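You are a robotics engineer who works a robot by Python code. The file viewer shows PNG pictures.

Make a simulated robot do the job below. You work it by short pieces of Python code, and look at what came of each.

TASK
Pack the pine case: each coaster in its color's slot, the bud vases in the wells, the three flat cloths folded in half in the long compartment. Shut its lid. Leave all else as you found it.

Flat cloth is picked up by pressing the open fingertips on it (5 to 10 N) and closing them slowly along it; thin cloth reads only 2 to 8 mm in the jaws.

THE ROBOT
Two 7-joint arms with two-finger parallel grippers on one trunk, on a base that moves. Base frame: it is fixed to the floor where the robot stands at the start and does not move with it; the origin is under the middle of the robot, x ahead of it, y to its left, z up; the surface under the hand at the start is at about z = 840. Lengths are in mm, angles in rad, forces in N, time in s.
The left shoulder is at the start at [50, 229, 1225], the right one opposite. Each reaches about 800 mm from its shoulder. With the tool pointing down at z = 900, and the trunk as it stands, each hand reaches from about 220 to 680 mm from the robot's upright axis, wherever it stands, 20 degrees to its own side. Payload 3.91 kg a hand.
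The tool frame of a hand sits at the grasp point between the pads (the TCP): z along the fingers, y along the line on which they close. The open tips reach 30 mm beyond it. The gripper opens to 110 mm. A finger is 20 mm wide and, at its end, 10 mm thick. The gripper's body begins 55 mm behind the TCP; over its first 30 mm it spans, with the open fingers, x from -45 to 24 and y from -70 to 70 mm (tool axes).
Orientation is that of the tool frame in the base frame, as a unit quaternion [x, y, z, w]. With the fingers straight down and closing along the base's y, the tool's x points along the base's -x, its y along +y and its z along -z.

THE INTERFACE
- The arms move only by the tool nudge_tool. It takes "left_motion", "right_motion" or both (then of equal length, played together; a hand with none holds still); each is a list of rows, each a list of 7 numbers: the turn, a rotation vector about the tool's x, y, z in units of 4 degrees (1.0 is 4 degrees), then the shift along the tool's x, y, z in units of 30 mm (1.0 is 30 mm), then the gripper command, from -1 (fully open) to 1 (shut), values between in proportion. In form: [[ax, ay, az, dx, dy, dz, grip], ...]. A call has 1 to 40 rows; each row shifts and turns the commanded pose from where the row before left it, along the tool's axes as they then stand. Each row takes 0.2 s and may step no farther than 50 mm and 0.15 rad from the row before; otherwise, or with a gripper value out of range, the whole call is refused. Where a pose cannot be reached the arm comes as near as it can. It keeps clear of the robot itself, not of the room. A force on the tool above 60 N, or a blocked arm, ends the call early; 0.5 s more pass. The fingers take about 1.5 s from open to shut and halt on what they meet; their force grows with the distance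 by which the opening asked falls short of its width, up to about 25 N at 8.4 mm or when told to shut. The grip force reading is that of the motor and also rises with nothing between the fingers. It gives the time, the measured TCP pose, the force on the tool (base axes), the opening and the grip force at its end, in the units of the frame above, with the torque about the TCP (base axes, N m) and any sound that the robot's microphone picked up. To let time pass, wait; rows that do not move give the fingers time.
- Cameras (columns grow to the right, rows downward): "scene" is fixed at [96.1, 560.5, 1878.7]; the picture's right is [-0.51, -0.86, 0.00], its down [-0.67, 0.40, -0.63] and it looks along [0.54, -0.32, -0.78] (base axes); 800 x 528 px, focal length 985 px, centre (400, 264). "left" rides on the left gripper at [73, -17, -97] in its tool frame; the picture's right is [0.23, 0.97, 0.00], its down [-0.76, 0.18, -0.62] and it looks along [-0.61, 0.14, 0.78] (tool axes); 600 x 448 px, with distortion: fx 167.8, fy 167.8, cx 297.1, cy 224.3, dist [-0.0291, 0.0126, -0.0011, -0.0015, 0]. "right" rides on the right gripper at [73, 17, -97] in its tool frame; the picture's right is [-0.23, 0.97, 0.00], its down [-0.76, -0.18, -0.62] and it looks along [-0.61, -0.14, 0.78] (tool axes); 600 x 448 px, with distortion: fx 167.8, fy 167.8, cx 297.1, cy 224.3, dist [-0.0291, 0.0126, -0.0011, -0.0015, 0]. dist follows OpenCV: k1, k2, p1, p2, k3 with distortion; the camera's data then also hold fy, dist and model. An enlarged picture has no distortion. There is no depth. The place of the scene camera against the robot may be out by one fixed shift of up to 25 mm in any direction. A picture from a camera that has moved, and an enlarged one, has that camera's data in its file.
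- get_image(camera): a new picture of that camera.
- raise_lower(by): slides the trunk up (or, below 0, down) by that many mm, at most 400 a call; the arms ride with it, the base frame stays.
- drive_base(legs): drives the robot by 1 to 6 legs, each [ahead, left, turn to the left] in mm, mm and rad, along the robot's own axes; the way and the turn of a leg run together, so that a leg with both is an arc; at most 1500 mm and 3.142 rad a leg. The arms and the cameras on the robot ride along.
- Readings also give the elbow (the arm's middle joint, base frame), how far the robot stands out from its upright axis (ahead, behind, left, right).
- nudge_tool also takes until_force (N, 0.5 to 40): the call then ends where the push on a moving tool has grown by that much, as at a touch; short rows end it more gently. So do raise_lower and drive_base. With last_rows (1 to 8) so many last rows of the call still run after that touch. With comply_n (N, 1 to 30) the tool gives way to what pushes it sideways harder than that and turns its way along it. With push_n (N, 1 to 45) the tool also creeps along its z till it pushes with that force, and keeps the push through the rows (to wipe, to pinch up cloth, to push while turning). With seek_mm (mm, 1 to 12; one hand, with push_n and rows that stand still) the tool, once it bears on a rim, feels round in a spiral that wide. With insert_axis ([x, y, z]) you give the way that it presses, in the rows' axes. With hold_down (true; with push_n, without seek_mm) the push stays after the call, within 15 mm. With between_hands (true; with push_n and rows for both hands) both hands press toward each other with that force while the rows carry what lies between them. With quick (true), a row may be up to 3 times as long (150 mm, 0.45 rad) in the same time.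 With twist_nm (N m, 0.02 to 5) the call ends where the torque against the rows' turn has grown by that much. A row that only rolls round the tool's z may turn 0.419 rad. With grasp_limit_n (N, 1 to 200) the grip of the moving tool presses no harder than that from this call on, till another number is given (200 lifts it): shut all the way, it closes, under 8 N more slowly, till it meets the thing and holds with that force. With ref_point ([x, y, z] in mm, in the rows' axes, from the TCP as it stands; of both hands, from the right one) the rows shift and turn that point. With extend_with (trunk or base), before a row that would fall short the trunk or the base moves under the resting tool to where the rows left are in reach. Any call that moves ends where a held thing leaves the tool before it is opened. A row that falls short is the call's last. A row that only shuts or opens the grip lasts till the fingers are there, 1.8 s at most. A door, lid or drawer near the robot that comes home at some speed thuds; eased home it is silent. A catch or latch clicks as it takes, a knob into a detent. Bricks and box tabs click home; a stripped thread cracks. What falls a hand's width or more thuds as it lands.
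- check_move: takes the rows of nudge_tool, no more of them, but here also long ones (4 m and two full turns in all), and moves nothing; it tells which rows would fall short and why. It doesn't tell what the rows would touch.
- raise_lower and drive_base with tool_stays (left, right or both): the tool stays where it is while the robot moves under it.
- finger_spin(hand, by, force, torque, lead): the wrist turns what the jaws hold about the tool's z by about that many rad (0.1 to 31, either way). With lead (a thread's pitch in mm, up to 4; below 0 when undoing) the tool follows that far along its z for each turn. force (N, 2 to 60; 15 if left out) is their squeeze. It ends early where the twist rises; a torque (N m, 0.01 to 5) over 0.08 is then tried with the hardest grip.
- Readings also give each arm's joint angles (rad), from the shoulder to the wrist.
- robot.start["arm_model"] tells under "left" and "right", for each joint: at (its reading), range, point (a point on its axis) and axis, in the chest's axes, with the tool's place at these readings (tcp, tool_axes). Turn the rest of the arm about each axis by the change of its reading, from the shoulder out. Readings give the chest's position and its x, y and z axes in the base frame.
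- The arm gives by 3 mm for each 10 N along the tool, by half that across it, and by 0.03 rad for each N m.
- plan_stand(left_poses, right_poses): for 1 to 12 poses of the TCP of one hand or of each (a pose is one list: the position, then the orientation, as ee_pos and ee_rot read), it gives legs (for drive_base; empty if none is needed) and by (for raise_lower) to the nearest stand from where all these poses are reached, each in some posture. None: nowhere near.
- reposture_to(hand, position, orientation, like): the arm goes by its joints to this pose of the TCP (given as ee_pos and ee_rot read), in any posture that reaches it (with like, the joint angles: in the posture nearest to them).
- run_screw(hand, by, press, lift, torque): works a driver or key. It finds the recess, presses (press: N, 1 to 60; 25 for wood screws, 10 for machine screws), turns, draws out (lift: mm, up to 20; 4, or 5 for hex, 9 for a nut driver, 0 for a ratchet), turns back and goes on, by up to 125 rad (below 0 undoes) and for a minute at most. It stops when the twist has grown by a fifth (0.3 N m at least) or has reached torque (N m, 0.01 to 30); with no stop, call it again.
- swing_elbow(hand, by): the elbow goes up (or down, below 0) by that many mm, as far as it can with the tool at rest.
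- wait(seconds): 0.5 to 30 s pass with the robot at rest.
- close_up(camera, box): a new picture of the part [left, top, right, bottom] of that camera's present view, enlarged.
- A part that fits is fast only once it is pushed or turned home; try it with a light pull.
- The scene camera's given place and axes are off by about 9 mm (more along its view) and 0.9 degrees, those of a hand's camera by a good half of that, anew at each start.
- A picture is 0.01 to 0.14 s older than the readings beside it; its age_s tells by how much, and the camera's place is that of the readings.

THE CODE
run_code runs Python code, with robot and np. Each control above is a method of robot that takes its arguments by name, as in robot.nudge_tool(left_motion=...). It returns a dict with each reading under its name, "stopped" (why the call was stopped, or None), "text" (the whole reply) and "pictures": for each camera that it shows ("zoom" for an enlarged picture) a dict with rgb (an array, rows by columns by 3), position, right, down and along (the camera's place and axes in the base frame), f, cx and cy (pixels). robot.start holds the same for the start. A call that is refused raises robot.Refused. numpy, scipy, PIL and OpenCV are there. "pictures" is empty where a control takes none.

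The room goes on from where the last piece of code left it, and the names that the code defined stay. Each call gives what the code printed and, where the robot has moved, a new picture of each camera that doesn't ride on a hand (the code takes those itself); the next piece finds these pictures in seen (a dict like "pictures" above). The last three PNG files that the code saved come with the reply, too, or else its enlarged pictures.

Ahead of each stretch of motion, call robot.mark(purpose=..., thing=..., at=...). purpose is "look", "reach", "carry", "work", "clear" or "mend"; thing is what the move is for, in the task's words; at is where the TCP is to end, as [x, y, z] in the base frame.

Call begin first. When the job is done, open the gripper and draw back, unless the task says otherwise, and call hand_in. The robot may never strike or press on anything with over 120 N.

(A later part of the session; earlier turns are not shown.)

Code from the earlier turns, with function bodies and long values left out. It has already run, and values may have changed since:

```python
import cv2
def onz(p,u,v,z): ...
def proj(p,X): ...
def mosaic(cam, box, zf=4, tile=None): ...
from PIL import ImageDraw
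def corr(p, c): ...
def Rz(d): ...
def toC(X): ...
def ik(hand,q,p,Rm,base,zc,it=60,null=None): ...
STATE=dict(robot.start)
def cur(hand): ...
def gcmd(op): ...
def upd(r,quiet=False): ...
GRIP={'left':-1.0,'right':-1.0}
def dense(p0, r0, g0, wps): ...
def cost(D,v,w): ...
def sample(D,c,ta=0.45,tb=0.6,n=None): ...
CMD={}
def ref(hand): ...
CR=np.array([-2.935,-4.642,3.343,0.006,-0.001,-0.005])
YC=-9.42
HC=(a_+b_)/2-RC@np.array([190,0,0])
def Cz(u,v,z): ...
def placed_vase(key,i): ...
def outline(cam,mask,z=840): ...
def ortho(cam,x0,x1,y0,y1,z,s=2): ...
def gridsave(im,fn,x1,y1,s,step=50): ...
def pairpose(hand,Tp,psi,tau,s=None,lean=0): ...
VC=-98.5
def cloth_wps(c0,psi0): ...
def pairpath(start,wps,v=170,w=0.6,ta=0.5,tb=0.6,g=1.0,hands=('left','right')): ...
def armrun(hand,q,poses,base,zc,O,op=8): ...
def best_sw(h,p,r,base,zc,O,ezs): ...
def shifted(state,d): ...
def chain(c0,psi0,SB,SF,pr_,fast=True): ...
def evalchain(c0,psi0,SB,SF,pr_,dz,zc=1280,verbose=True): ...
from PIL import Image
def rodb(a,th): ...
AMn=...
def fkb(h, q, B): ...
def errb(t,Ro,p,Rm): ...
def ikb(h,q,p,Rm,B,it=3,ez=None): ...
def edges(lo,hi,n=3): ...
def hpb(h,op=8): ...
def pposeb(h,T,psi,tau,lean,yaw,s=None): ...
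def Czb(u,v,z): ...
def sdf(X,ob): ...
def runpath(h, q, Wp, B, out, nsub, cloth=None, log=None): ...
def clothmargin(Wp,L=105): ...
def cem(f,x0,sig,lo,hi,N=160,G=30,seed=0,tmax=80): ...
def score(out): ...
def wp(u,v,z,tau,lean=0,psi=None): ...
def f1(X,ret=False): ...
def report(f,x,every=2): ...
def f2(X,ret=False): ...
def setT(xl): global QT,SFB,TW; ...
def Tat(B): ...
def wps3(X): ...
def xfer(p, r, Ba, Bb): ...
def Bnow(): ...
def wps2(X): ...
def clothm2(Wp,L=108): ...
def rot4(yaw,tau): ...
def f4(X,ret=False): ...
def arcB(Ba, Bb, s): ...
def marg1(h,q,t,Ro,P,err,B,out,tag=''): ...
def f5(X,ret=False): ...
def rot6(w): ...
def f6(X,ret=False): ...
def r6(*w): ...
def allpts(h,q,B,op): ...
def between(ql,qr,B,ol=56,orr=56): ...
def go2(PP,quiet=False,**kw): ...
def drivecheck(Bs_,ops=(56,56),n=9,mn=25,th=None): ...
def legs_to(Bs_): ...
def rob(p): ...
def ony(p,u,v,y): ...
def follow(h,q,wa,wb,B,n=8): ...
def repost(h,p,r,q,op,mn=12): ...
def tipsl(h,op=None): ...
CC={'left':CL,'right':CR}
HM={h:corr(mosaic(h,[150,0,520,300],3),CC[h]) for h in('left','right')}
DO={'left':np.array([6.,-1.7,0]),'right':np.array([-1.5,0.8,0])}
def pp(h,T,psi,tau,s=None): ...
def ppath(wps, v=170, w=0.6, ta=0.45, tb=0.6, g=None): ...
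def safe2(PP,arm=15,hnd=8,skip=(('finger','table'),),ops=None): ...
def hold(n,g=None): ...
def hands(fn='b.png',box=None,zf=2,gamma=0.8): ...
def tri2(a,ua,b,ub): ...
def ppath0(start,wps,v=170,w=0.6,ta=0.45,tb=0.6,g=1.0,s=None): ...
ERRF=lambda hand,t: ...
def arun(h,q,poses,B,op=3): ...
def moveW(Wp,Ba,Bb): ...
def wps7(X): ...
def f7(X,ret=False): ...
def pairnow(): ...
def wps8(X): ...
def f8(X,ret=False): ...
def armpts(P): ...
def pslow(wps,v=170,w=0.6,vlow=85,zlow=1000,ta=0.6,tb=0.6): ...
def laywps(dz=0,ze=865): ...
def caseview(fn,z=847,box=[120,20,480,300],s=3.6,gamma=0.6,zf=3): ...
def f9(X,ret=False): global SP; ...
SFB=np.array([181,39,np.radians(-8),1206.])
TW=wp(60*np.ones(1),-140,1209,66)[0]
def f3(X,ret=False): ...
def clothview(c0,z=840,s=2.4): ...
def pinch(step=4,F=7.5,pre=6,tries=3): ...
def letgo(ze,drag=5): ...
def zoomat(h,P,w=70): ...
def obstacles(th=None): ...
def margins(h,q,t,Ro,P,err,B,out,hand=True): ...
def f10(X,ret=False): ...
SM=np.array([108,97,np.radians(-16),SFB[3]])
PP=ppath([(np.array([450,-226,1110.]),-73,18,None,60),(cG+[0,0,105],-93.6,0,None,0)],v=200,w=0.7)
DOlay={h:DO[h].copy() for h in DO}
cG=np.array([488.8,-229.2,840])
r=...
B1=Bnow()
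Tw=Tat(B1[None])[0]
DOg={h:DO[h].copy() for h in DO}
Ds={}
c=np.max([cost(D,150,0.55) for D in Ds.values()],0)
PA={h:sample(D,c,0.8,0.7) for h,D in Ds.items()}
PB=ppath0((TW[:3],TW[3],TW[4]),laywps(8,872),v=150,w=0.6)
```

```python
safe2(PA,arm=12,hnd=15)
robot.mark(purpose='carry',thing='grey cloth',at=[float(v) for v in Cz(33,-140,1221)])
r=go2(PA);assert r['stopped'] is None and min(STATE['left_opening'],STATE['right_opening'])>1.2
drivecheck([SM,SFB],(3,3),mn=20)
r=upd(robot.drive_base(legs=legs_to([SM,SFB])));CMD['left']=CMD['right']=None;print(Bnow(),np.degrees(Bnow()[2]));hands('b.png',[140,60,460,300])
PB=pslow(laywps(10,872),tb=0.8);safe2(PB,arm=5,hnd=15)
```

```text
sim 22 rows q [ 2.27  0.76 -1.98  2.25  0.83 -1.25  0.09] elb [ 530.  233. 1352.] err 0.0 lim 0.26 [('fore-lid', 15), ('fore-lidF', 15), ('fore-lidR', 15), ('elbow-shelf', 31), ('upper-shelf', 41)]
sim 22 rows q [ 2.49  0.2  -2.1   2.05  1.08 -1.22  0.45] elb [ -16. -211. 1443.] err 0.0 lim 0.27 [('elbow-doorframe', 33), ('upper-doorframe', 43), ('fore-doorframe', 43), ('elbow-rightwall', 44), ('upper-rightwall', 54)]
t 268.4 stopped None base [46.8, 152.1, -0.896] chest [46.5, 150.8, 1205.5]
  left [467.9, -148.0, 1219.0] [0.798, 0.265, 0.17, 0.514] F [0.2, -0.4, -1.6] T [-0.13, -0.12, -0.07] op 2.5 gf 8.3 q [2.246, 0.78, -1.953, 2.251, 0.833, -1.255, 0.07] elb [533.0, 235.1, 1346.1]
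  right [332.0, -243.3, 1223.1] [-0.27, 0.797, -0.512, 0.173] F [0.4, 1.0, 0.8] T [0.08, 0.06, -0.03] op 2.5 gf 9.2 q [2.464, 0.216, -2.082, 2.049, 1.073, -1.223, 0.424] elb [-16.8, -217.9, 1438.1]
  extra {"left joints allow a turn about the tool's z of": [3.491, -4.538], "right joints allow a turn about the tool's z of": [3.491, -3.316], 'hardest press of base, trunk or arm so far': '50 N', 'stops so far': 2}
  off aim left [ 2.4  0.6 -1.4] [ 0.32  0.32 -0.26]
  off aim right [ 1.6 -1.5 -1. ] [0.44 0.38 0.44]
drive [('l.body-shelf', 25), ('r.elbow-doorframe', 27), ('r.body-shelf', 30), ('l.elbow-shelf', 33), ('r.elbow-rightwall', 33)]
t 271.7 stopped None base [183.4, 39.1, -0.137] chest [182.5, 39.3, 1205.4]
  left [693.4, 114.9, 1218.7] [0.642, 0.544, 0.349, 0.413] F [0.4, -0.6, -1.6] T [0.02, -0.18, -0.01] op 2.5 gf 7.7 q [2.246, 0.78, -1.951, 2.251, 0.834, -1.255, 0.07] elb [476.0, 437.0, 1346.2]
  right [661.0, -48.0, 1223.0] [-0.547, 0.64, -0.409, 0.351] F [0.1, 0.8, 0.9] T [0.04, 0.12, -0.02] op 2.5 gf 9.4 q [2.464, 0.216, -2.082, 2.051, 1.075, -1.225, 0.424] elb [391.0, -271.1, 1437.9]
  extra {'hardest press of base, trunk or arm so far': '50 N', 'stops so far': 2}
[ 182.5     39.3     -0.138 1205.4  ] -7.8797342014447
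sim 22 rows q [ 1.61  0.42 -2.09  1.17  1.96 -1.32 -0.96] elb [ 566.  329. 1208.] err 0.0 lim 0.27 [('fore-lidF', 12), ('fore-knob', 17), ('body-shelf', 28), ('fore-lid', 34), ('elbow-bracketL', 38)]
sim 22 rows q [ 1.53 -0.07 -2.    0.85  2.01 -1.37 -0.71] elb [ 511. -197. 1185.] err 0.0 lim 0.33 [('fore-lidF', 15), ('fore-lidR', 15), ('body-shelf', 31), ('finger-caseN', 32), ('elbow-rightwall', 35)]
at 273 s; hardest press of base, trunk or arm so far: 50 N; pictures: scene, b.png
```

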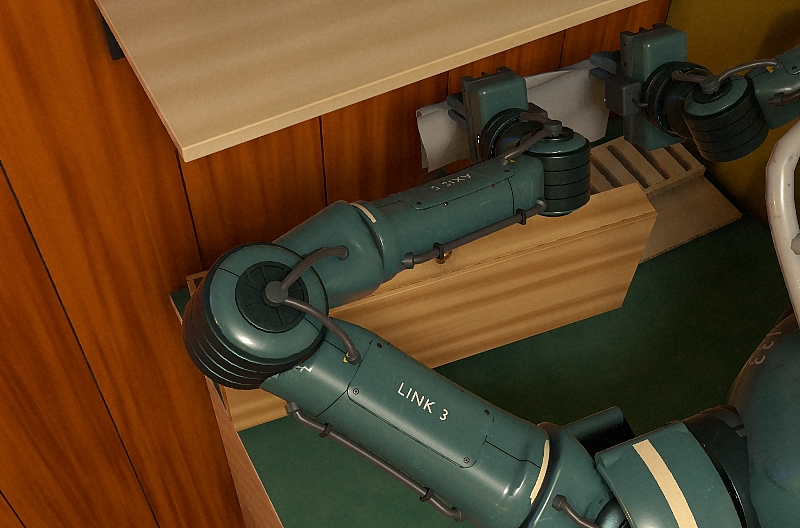

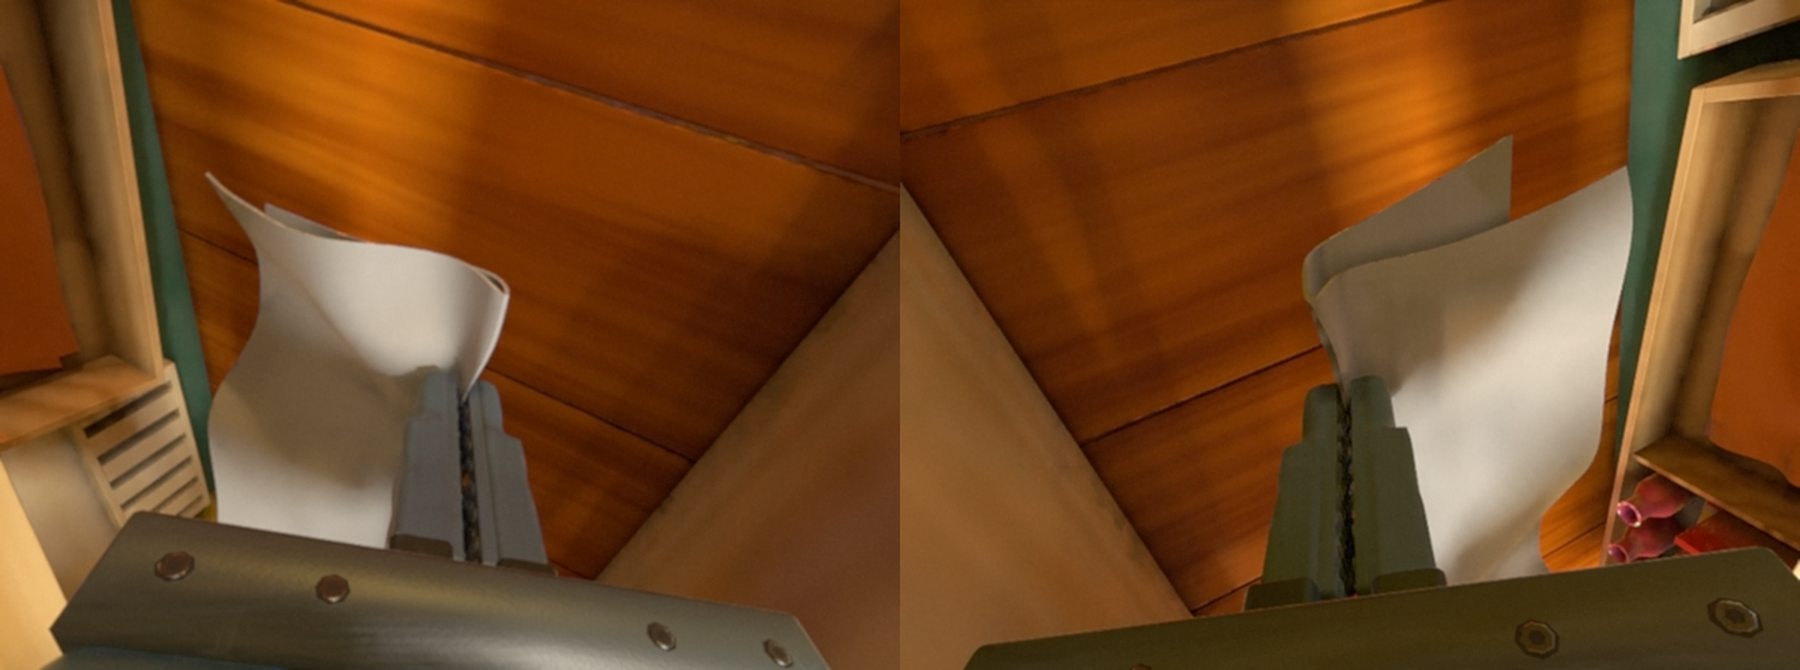

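```python
PB=pslow(laywps(11,874),tb=0.8);safe2(PB,arm=5,hnd=15)
robot.mark(purpose='carry',thing='grey cloth',at=[float(v) for v in Cz(59,VC,903)])
r=go2(PB);print(r['text'][-100:]);caseview('a.png',z=855);hands('b.png',[220,110,440,275],gamma=0.55)
```

```text
sim 22 rows q [ 1.62  0.42 -2.08  1.17  1.96 -1.32 -0.96] elb [ 566.  329. 1209.] err 0.0 lim 0.27 [('fore-lidF', 14), ('fore-knob', 17), ('body-shelf', 28), ('fore-lid', 35), ('elbow-bracketL', 38)]
sim 22 rows q [ 1.54 -0.07 -2.    0.85  2.02 -1.38 -0.71] elb [ 511. -198. 1186.] err 0.0 lim 0.33 [('fore-lidF', 16), ('fore-lidR', 16), ('body-shelf', 31), ('finger-caseN', 32), ('elbow-rightwall', 35)]
t 279.8 stopped None base [183.8, 38.8, -0.137] chest [182.3, 39.2, 1204.6]
  left [724.9, 147.7, 902.6] [0.758, 0.643, -0.072, -0.086] F [0.1, -0.3, 0.0] T [0.03, 0.01, -0.02] op 2.5 gf 8.1 q [1.6, 0.429, -2.047, 1.173, 1.93, -1.34, -0.951] elb [565.0, 330.9, 1203.9]
  right [691.2, -12.7, 906.0] [-0.642, 0.759, 0.084, -0.072] F [0.5, -0.2, 0.4] T [0.03, 0.03, -0.01] op 2.5 gf 9.0 q [1.525, -0.059, -1.967, 0.859, 1.977, -1.388, -0.698] elb [509.8, -199.9, 1182.9]
  extra {"left joints allow a turn about the tool's z of": [2.094, -4.014], "right joints allow a turn about the tool's z of": [3.84, -2.269], 'hardest press of base, trunk or arm so far': '50 N', 'stops so far': 2}
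  off aim left [ 0.3 -0.6  0.2] [ 0.06 -0.14  0.03]
  off aim right [ 0.2 -0.3 -0.1] [-0.13 -0.28 -0.12]
369, 0.9906, 0.0], [0.0, 0.0, 1.0]]
hardest press of base, trunk or arm so far: 50 N
stops so far: 2
at 280 s; hardest press of base, trunk or arm so far: 50 N; pictures: scene, a.png, b.png
```

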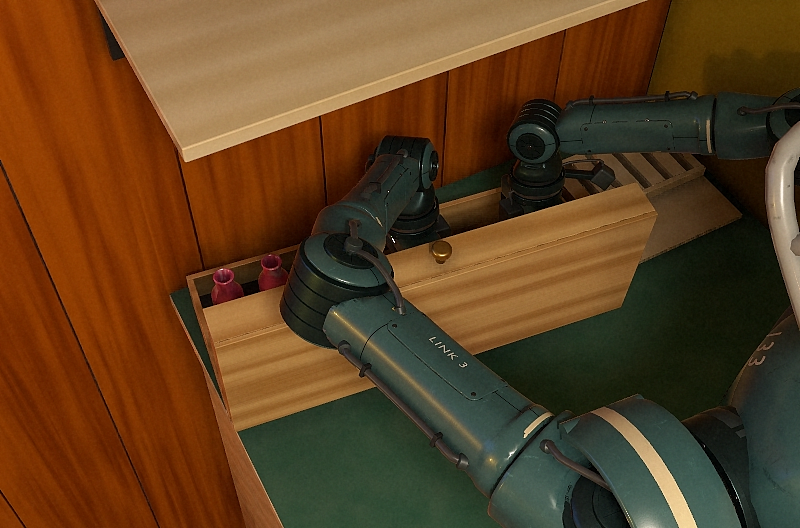

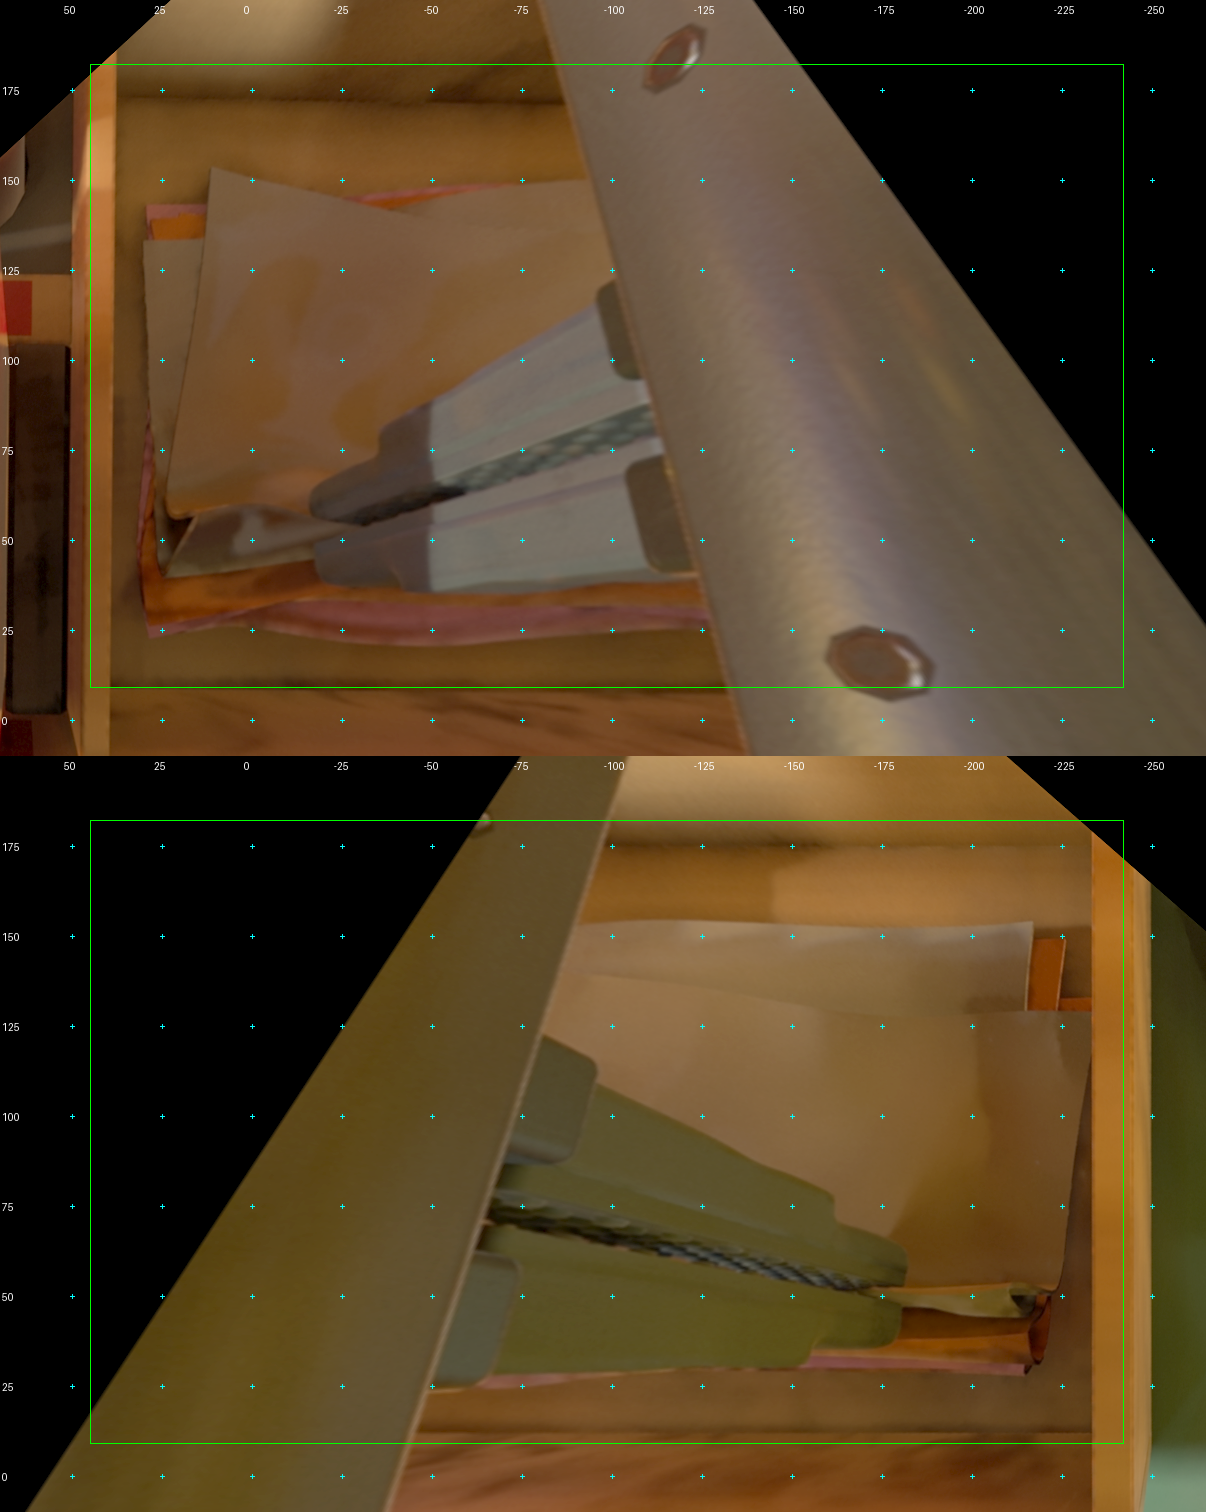

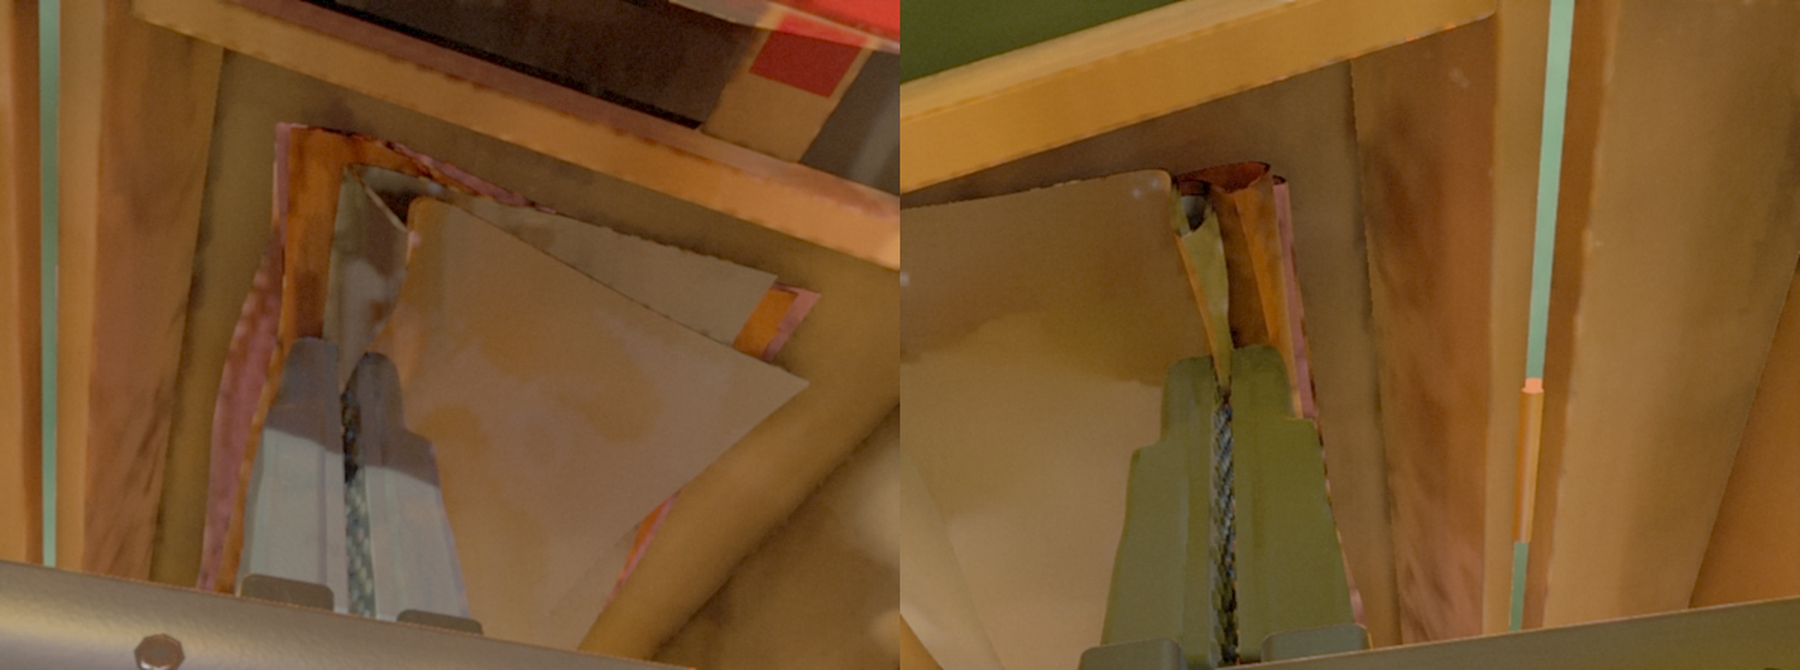

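```python
PP=letgo(874,drag=2);safe2(PP,arm=4,hnd=8)
robot.mark(purpose='clear',thing='grey cloth',at=[float(v) for v in Cz(103,VC,1028)])
r=go2(PP);print(r['text'][-100:]);caseview('a.png',z=855,box=[120,60,480,300]);hands('b.png',[160,70,460,295],gamma=0.55)
```

```text
sim 15 rows q [ 1.91  0.6  -2.05  1.57  1.6  -1.1  -0.64] elb [ 536.  384. 1284.] err 0.0 lim 0.51 [('fore-lidF', 10), ('fore-knob', 16), ('finger-caseN', 17), ('finger-lidN', 27), ('fore-lid', 31)]
sim 15 rows q [ 1.88  0.06 -2.02  1.3   1.7  -1.15 -0.34] elb [ 496. -236. 1292.] err 0.1 lim 0.33 [('finger-caseN', 10), ('fore-lidF', 15), ('fore-lidR', 15), ('finger-lidN', 20), ('body-lidF', 31)]
t 283.2 stopped None base [183.8, 38.8, -0.137] chest [182.4, 39.3, 1204.8]
  left [768.2, 140.7, 1028.5] [0.754, 0.638, 0.1, 0.121] F [0.1, 0.1, -0.6] T [0.0, -0.02, 0.01] op 50.8 gf 0.1 q [1.916, 0.6, -2.061, 1.569, 1.609, -1.089, -0.648] elb [535.9, 384.0, 1286.0]
  right [734.8, -19.9, 1031.7] [-0.637, 0.754, -0.119, 0.102] F [0.1, 0.0, 0.3] T [0.01, 0.03, 0.0] op 50.4 gf 0.1 q [1.895, 0.058, -2.033, 1.299, 1.71, -1.138, -0.335] elb [494.8, -235.1, 1295.0]
  extra {"left joints allow a turn about the tool's z of": [2.269, -3.665], "right joints allow a turn about the tool's z of": [3.491, -2.618], 'hardest press of base, trunk or arm so far': '50 N', 'stops so far': 2}
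  off aim left [ 0.2 -0.4  0.8] [-0.21 -0.02 -0.14]
  off aim right [ 0.4 -0.3  0.3] [ 0.12 -0.06 -0.18]
9906, -0.0001], [0.0, 0.0001, 1.0]]
hardest press of base, trunk or arm so far: 50 N
stops so far: 2
at 283 s; hardest press of base, trunk or arm so far: 50 N; pictures: scene, a.png, b.png
```

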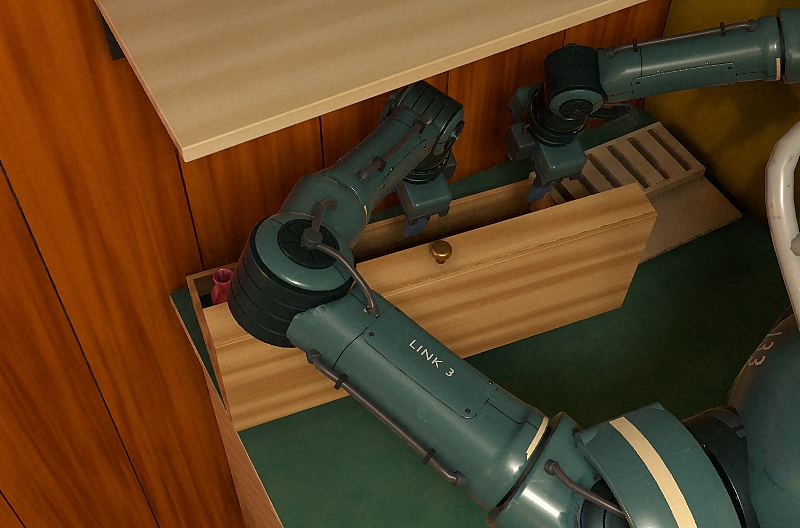

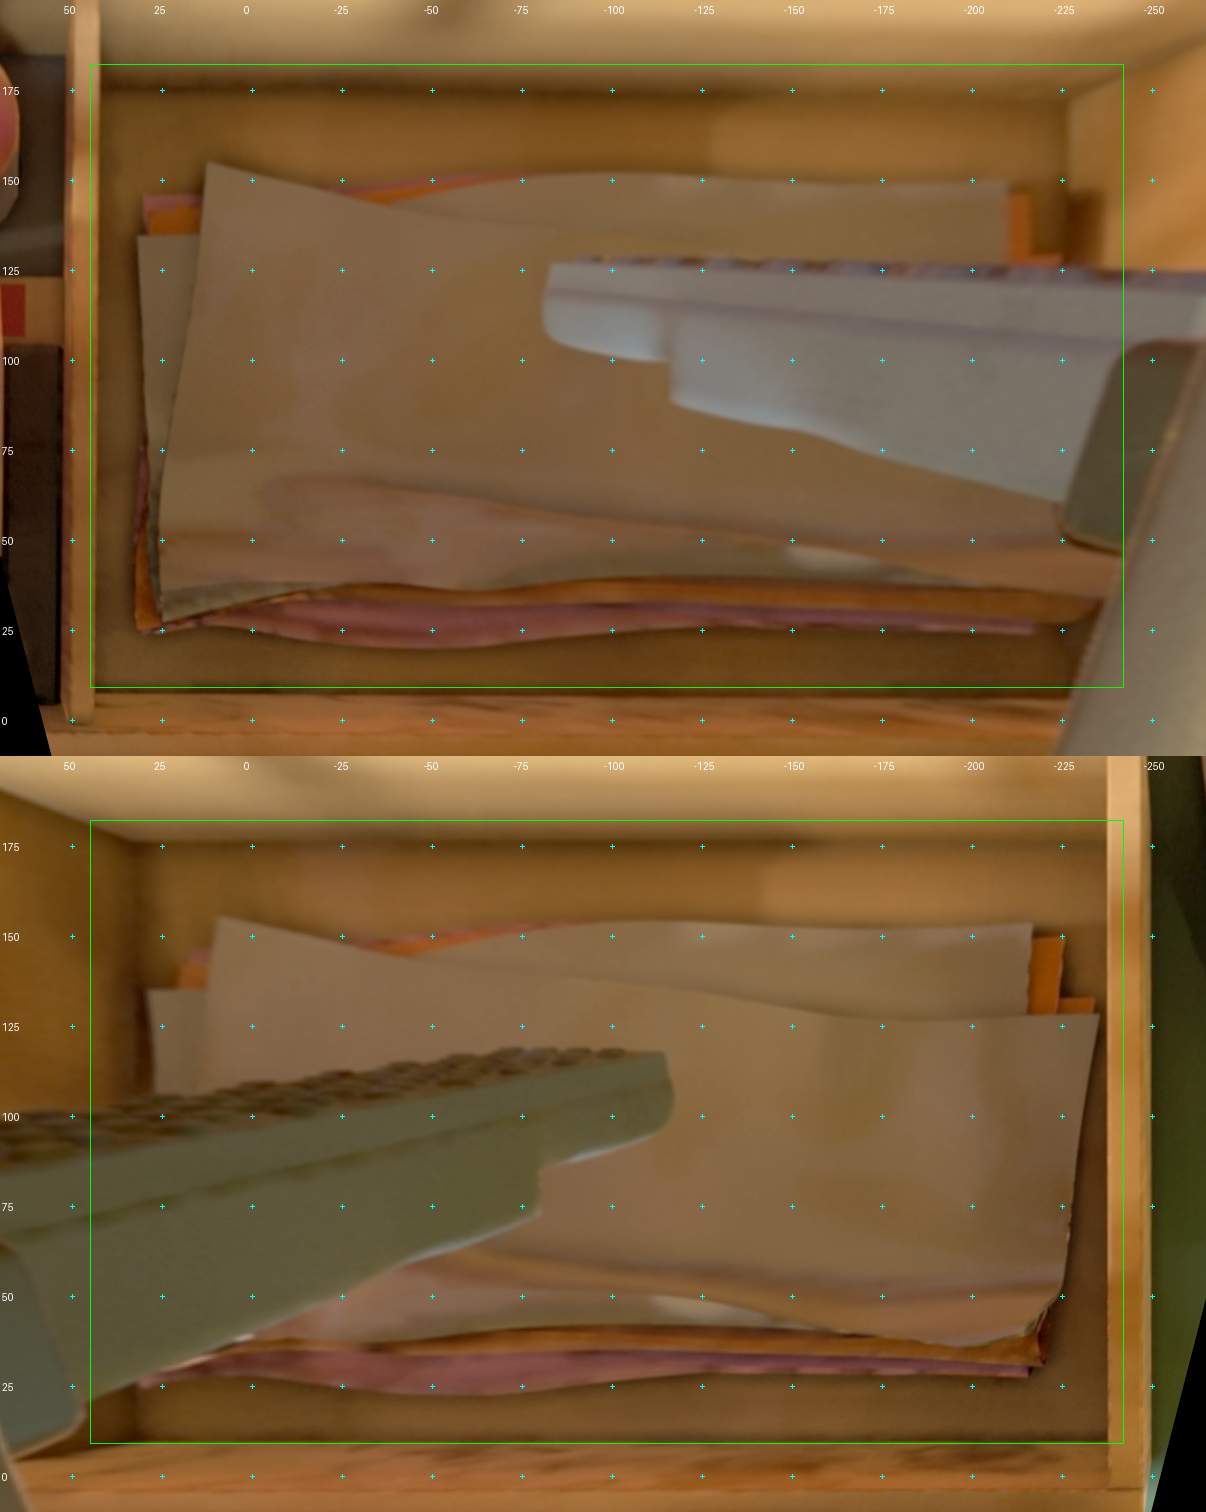

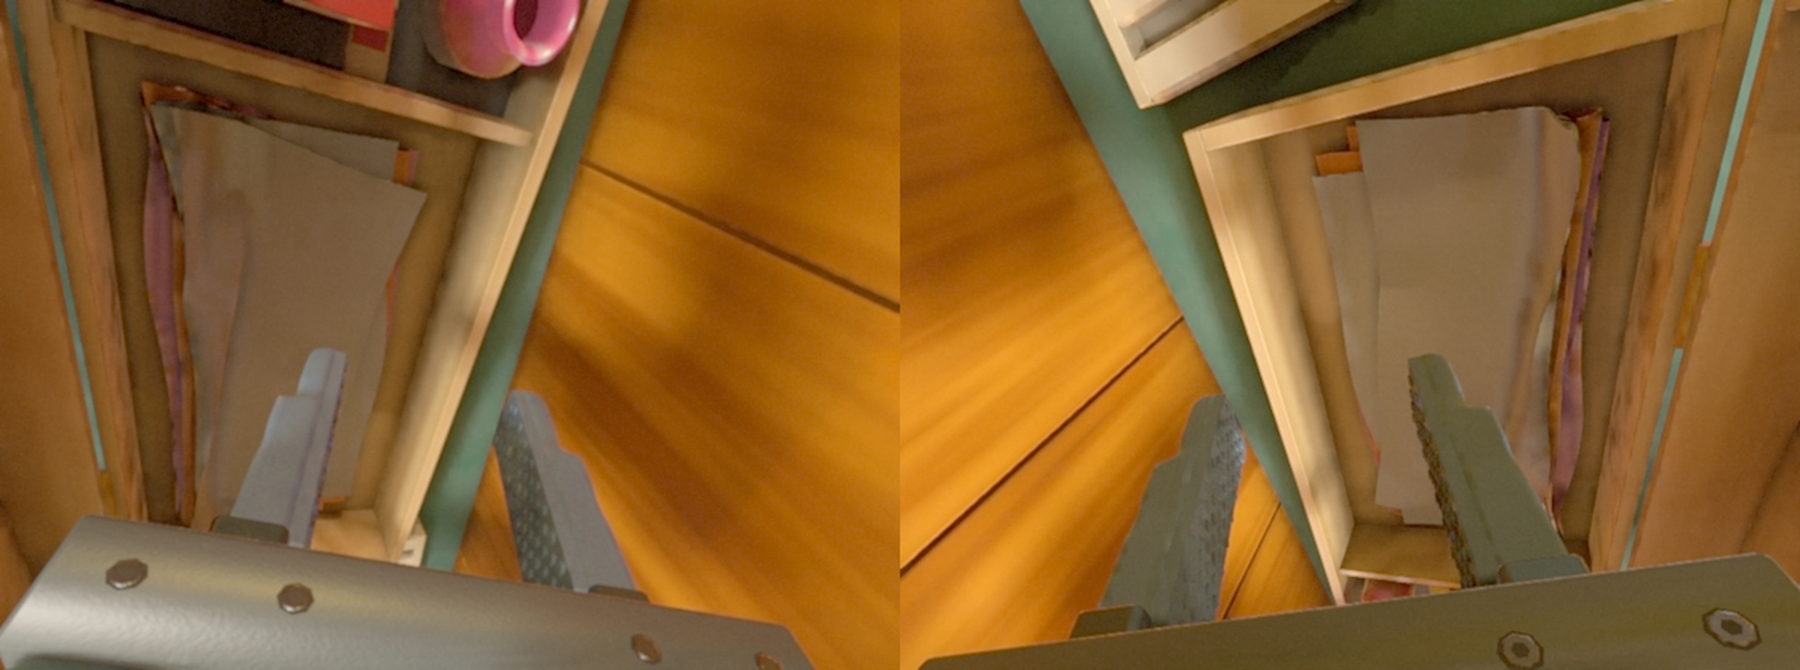

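```python
def orth(c,z,u0=0,u1=100,s=4.5):
    us=np.arange(u1,u0,-1/s);vs=np.arange(60,-260,-1/s);V,U=np.meshgrid(vs,us);Pw=Czb(U.ravel(),V.ravel(),np.full(U.size,z));uv=proj(c,Pw).reshape(*U.shape,2).astype(np.float32)-.5
    im=cv2.remap(c['rgb'],uv[...,0],uv[...,1],cv2.INTER_CUBIC).astype(float);im=np.clip(im/np.percentile(im,97),0,1)**0.9;im=Image.fromarray((im*255).astype(np.uint8));d=ImageDraw.Draw(im)
    for v in range(50,-260,-25):
        d.text(((60-v)*s-8,2),str(v),fill=(255,255,255))
        for u in range(u0,u1,25): x,y=(60-v)*s,(u1-u)*s;d.line([x-3,y,x+3,y],fill=(0,255,255));d.line([x,y-3,x,y+3],fill=(0,255,255))
    return np.array(im)
for h in DO:
    c=corr(mosaic(h,[200,90,440,270],6),CC[h]);c['position']=c['position']-Rz(YC)@DO[h];HM[h]=c;print(h,toC(c['position']).round())
Image.fromarray(np.vstack([orth(HM[h],865) for h in DO])).save('a.png')
A_=np.hstack([zoomat('left',Cz(45,-10,865),90),zoomat('right',Cz(45,-190,865),90)]);Image.fromarray(A_).resize((1650,616),Image.LANCZOS).save('b.png')
```

```text
left [ 50.  64. 221.]
right [  60. -257.  213.]
at 283 s; hardest press of base, trunk or arm so far: 50 N; pictures: a.png, b.png
```

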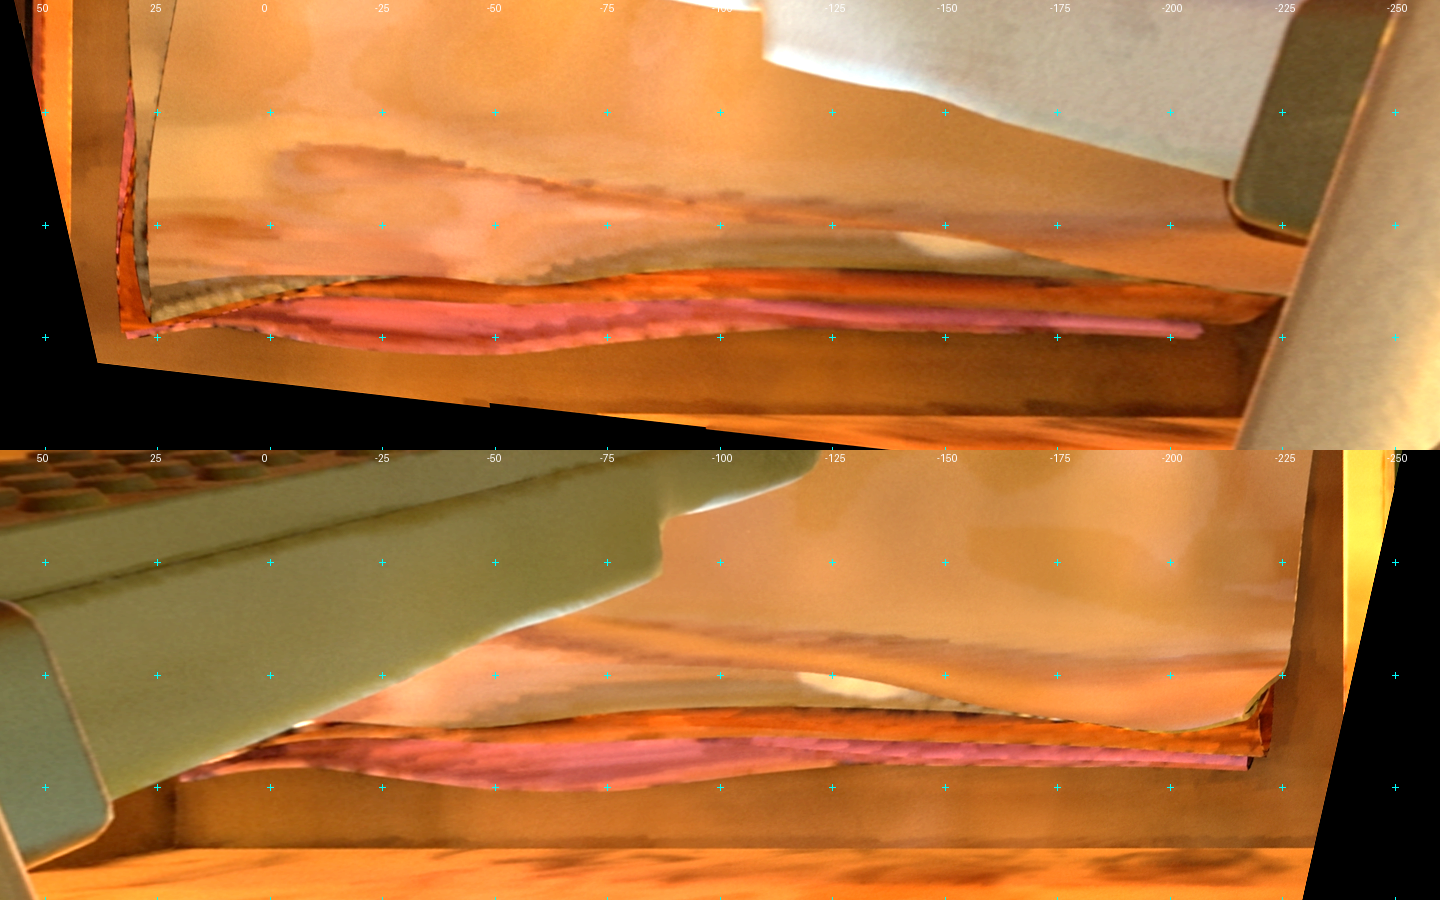

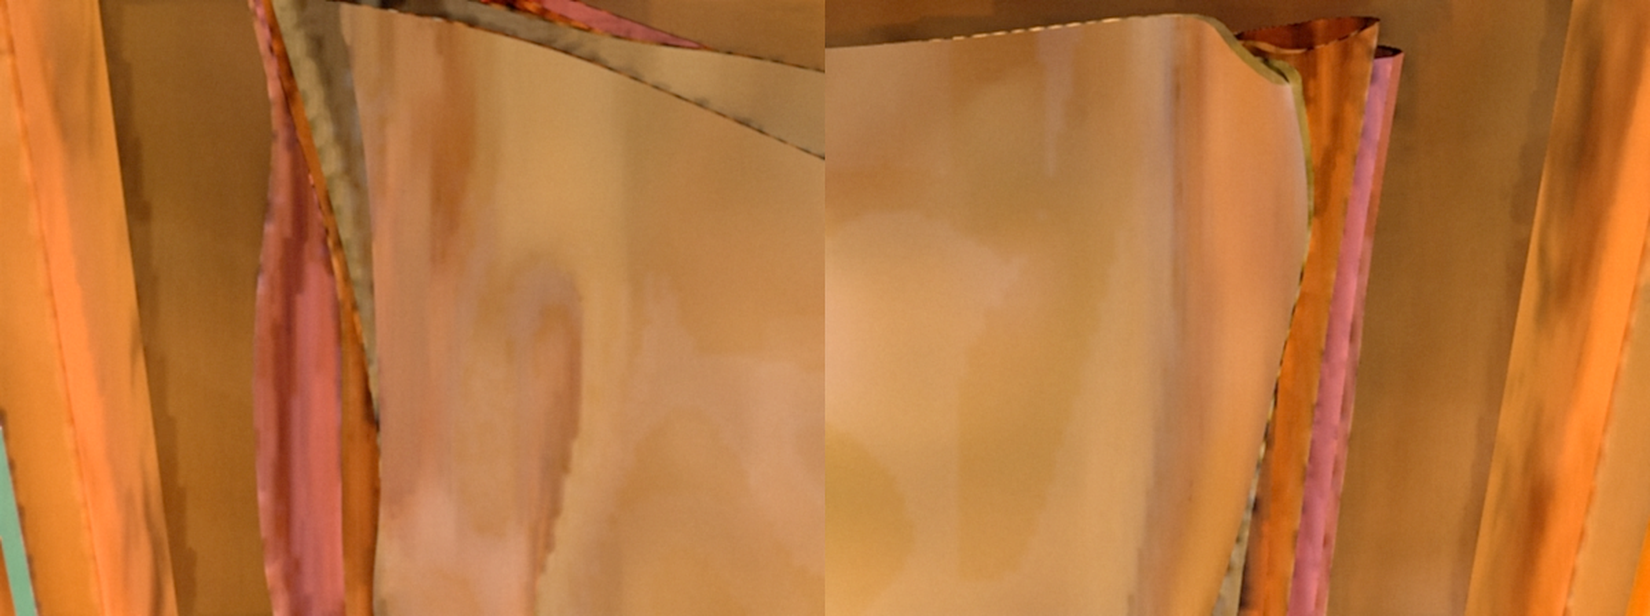

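```python
B1=Bnow(); pL,rL=cur('left'); qL=np.array(STATE['left_joint angles'])
def knobuz(th):
    a=np.radians(th);return -1.5+211.5*np.cos(a)-24.5*np.sin(a),HC[2]+211.5*np.sin(a)+24.5*np.cos(a)
HPO=hpb('left',46);LO={th:obstacles(th) for th in(94.1,85,75,65,55,45,35,25,15,0)}
tl=toC(pL);print(tl)
def f11(X,ret=False):
    N=len(X);B=np.tile(B1,(N,1));o=np.ones(N);out={};h='left';log=[];q=np.tile(qL,(N,1));rg=AMn[h]['rg']
    def put(k,v): out[k]=np.minimum(out.get(k,1e9),v)
    def ev(q,t,Ro,P,err,O,grip):
        Xa,rad=armpts(P);put('shelf',(np.minimum(sdf(Xa,O['shelf']),sdf(Xa,O['bracketL']))-rad).min(1)-32);put('lid',(np.minimum(sdf(Xa,O['lidF']),sdf(Xa,O['lid']))-rad).min(1)-25)
        m=np.minimum(q-rg[:,0],rg[:,1]-q);m[:,3]=np.minimum(q[:,3]-0.25,rg[3,1]-q[:,3]);put('lim',(m.min(1)-0.26)*150);put('err',40-20*err)
        H=HPO@Ro.transpose(0,2,1)+t[:,None];put('hshelf',sdf(H,O['shelf']).min(1)-22);Hh=H[:,28:] if grip else H
        put('hlid',np.minimum(sdf(Hh,O['lidF']),sdf(Hh,O['lid'])).min(1)-18)
        if not grip: put('hknob',sdf(H,O['knob']).min(1)-12)
        log.append((toC(t[0]).round(),q[0].round(2),P[0,3].round(),P[0,5].round()))
    def gp(th,pitch):
        ku,kz=knobuz(th);M=rot4((YC)*o,pitch).as_matrix();return Czb(ku*o,0*o,kz*o)-21*M[:,:,2]-2.5*M[:,:,0],M
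    pg,Mg=gp(94.1,X[:,10]);pre=pg-38*Mg[:,:,2]
    W=[np.c_[o[:,None]*pL,(YC-90)*o,18*o],np.c_[Czb(X[:,0],X[:,1],X[:,2]),X[:,3],X[:,4]],np.c_[Czb(X[:,5],X[:,6],X[:,7]),X[:,8],X[:,9]],np.c_[pre,YC*o,X[:,10]],np.c_[pg,YC*o,X[:,10]]];L=0
    for k in range(4):
        L=L+np.linalg.norm((W[k+1]-W[k])*[1,1,1,1.5,3],axis=1);n=(6,6,6,2)[k]
        for s in np.arange(1,n+1)/n:
            w=W[k]*(1-s)+W[k+1]*s;q,t,Ro,P,err=ikb(h,q,w[:,:3],rot4(w[:,3],w[:,4]).as_matrix(),B,2);ev(q,t,Ro,P,err,LO[94.1],k==3)
    kn=np.c_[X[:,10:14],14*o];ths=[94.1,75,55,25,0];L=L+3*np.abs(np.diff(kn,axis=1)).sum(1)
    for th in list(LO)[1:]:
        i=max(j for j in range(4) if ths[j]>=th);s=(ths[i]-th)/(ths[i]-ths[i+1]);p,M=gp(th,kn[:,i]*(1-s)+kn[:,i+1]*s);q,t,Ro,P,err=ikb(h,q,p,M,B,3);ev(q,t,Ro,P,err,LO[th],True)
    if ret: return out,log
    return np.minimum(score(out),8)-0.02*L
x0=[105,-10,1130,-85,52, 0,0,1175,-40,50, 28,40,42,28]
xk=cem(f11,x0,[15,15,15,15,6]*2+[5]*4,[-60,-80,1040,-130,0]*2+[5,5,5,5],[170,120,1230,20,70]*2+[50,55,55,45],N=100,G=60,tmax=70)
out,log=f11(np.array([xk]),True);print(xk.round());print(sorted([(int(v[0]),k) for k,v in out.items()]))
for l in log[2:20:3]+log[19:]: print(*l)
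```

```text
[109.006 -16.836 128.8  ]
gens 60 best -12.7
[ 105.   -0. 1114.  -80.   45.   47.  -11. 1156.  -43.   51.   22.   41.   41.   22.]
[(5, 'lim'), (7, 'shelf'), (14, 'hknob'), (17, 'hlid'), (21, 'hshelf'), (39, 'err'), (68, 'lid')]
[107.  -8. 171.] [ 2.03  0.7  -2.09  1.77  1.36 -1.01 -0.28] [ 514.  413. 1305.] [ 669.  166. 1233.]
[105.  -0. 214.] [ 2.09  0.8  -2.08  1.93  1.08 -0.99  0.08] [ 494.  439. 1310.] [ 633.  180. 1247.]
[ 76.  -6. 235.] [ 2.11  0.86 -2.01  2.06  1.03 -1.08  0.46] [ 482.  454. 1308.] [ 597.  180. 1261.]
[ 47. -11. 256.] [ 2.12  0.91 -1.94  2.19  0.99 -1.18  0.83] [ 472.  466. 1305.] [ 561.  181. 1274.]
[ -7.  -6. 260.] [ 2.18  0.96 -1.86  2.22  1.37 -1.32  0.97] [ 457.  477. 1312.] [ 544.  189. 1312.]
[-61.   0. 265.] [ 2.24  0.98 -1.81  2.21  1.7  -1.47  1.18] [ 446.  484. 1317.] [ 533.  197. 1341.]
[-47.   0. 230.] [ 2.16  0.98 -1.86  2.22  1.6  -1.4   1.2 ] [ 456.  481. 1306.] [ 547.  194. 1306.]
[-16.   0. 232.] [ 2.14  0.97 -1.88  2.22  1.41 -1.32  1.24] [ 459.  480. 1303.] [ 551.  194. 1295.]
[ 18.   0. 228.] [ 2.1   0.96 -1.92  2.21  1.16 -1.23  1.32] [ 465.  478. 1295.] [ 558.  193. 1271.]
[ 54.  -0. 220.] [ 2.05  0.9  -1.93  2.08  1.15 -1.16  1.27] [ 480.  464. 1293.] [ 593.  187. 1262.]
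[ 88.  -0. 205.] [ 1.99  0.84 -1.95  1.96  1.13 -1.1   1.23] [ 495.  449. 1288.] [ 627.  181. 1248.]
[121.   0. 186.] [ 1.94  0.74 -1.95  1.74  1.29 -1.07  1.08] [ 515.  423. 1285.] [ 676.  173. 1242.]
[150.   0. 161.] [ 1.88  0.64 -1.95  1.52  1.44 -1.07  0.91] [ 534.  394. 1275.] [ 723.  165. 1228.]
[174.   0. 132.] [ 1.79  0.53 -1.94  1.28  1.57 -1.1   0.74] [ 552.  362. 1258.] [ 767.  158. 1208.]
[192.   0.  99.] [ 1.71  0.45 -1.93  1.1   1.63 -1.1   0.64] [ 562.  337. 1236.] [ 793.  154. 1179.]
[207.  -0.  45.] [ 1.57  0.33 -1.92  0.82  1.7  -1.1   0.48] [ 571.  299. 1199.] [ 823.  149. 1130.]
at 283 s; hardest press of base, trunk or arm so far: 50 N; pictures: none, as the robot has not moved
```

```python
def r4(yaw,tau): return rot4(np.array([float(yaw)]),np.array([float(tau)]))[0]
EK=Rz(YC)@np.array([3.5,0,-0.5])
def kp(th,pitch,e=None,dr=0):
    ku,kz=knobuz(th);r=r4(YC,pitch);a=np.radians(th+6.6);return Cz(ku+dr*np.cos(a),0,kz+dr*np.sin(a))+(EK if e is None else e)-r.apply([2.5,0,21]),r
pg,rg_=kp(94.1,22);pre=pg-rg_.apply([0,0,38])
DL=dense(*ref('left'),GRIP['left'],[(Cz(106,-2,1114),r4(-80,45),None,45),(Cz(47,-8,1160),r4(-43,51),gcmd(46),45),(pre,rg_,None,0)])
DR=dense(*ref('right'),GRIP['right'],[(*pp('right',Cz(150,VC-8,1075),YC,48),None,40),(*pp('right',Cz(135,-120,1150),YC,62),None,35),(*pp('right',Cz(80,-135,1192),YC,63),None,0)])
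PL=sample(DL,cost(DL,180,0.7),0.5,0.7);PP={'left':PL,'right':sample(DR,cost(DR,180,0.7),0.5,0.8,n=len(PL)-3)};PP['right']+=[PP['right'][-1]]*3
qs=safe2(PP,arm=22,hnd=12);q={h:np.array(STATE[h+'_joint angles']) for h in PP};bt=[]
for i in range(len(PL)):
    for h in PP: q[h]=ik(h,q[h],PP[h][i][0],PP[h][i][1].as_matrix(),B1[:3],B1[3])[0]
    bt.append(between(q['left'],q['right'],B1))
print(len(PL),bt);assert min(bt)>45
robot.mark(purpose='reach',thing='lid',at=[float(v) for v in pg])
r=go2(PP);hands('b.png')
```

```text
sim 17 rows q [ 2.24  0.98 -1.82  2.2   1.7  -1.46  1.17] elb [ 447.  482. 1318.] err 0.0 lim 0.31 [('finger-knob', 16), ('body-knob', 28), ('cam-knob', 28), ('wrist-shelf', 35), ('body-lidF', 36)]
sim 17 rows q [ 2.43  0.19 -2.12  1.98  1.09 -1.18  0.4 ] elb [ 402. -264. 1431.] err 0.0 lim 0.38 [('body-shelf', 31), ('fore-shelf', 36), ('body-lidF', 38), ('elbow-rightwall', 41), ('wrist-shelf', 49)]
17 [76, 78, 82, 85, 89, 93, 94, 93, 93, 94, 97, 102, 106, 110, 114, 117, 118]
t 287.0 stopped None base [183.8, 38.8, -0.137] chest [182.3, 39.2, 1205.9]
  left [606.9, 184.6, 1164.3] [0.081, 0.978, -0.017, 0.191] F [0.1, -0.1, -0.7] T [0.02, -0.05, 0.02] op 47.5 gf 0.1 q [2.232, 0.981, -1.812, 2.206, 1.693, -1.461, 1.173] elb [446.8, 482.9, 1318.0]
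  right [679.4, -48.1, 1208.2] [-0.553, 0.649, -0.399, 0.339] F [-0.4, 0.3, 0.3] T [0.0, 0.01, -0.03] op 50.4 gf 0.0 q [2.428, 0.19, -2.117, 1.983, 1.084, -1.178, 0.401] elb [402.1, -264.9, 1431.2]
  extra {"left joints allow a turn about the tool's z of": [4.189, -1.745], "right joints allow a turn about the tool's z of": [4.189, -3.491], 'hardest press of base, trunk or arm so far': '50 N', 'stops so far': 2}
  off aim left [0.  0.1 0.3] [-0.15 -0.09 -0.07]
  off aim right [-0.3 -0.6 -0.3] [-0.09 -0.09  0.24]
at 287 s; hardest press of base, trunk or arm so far: 50 N; pictures: scene, b.png
```

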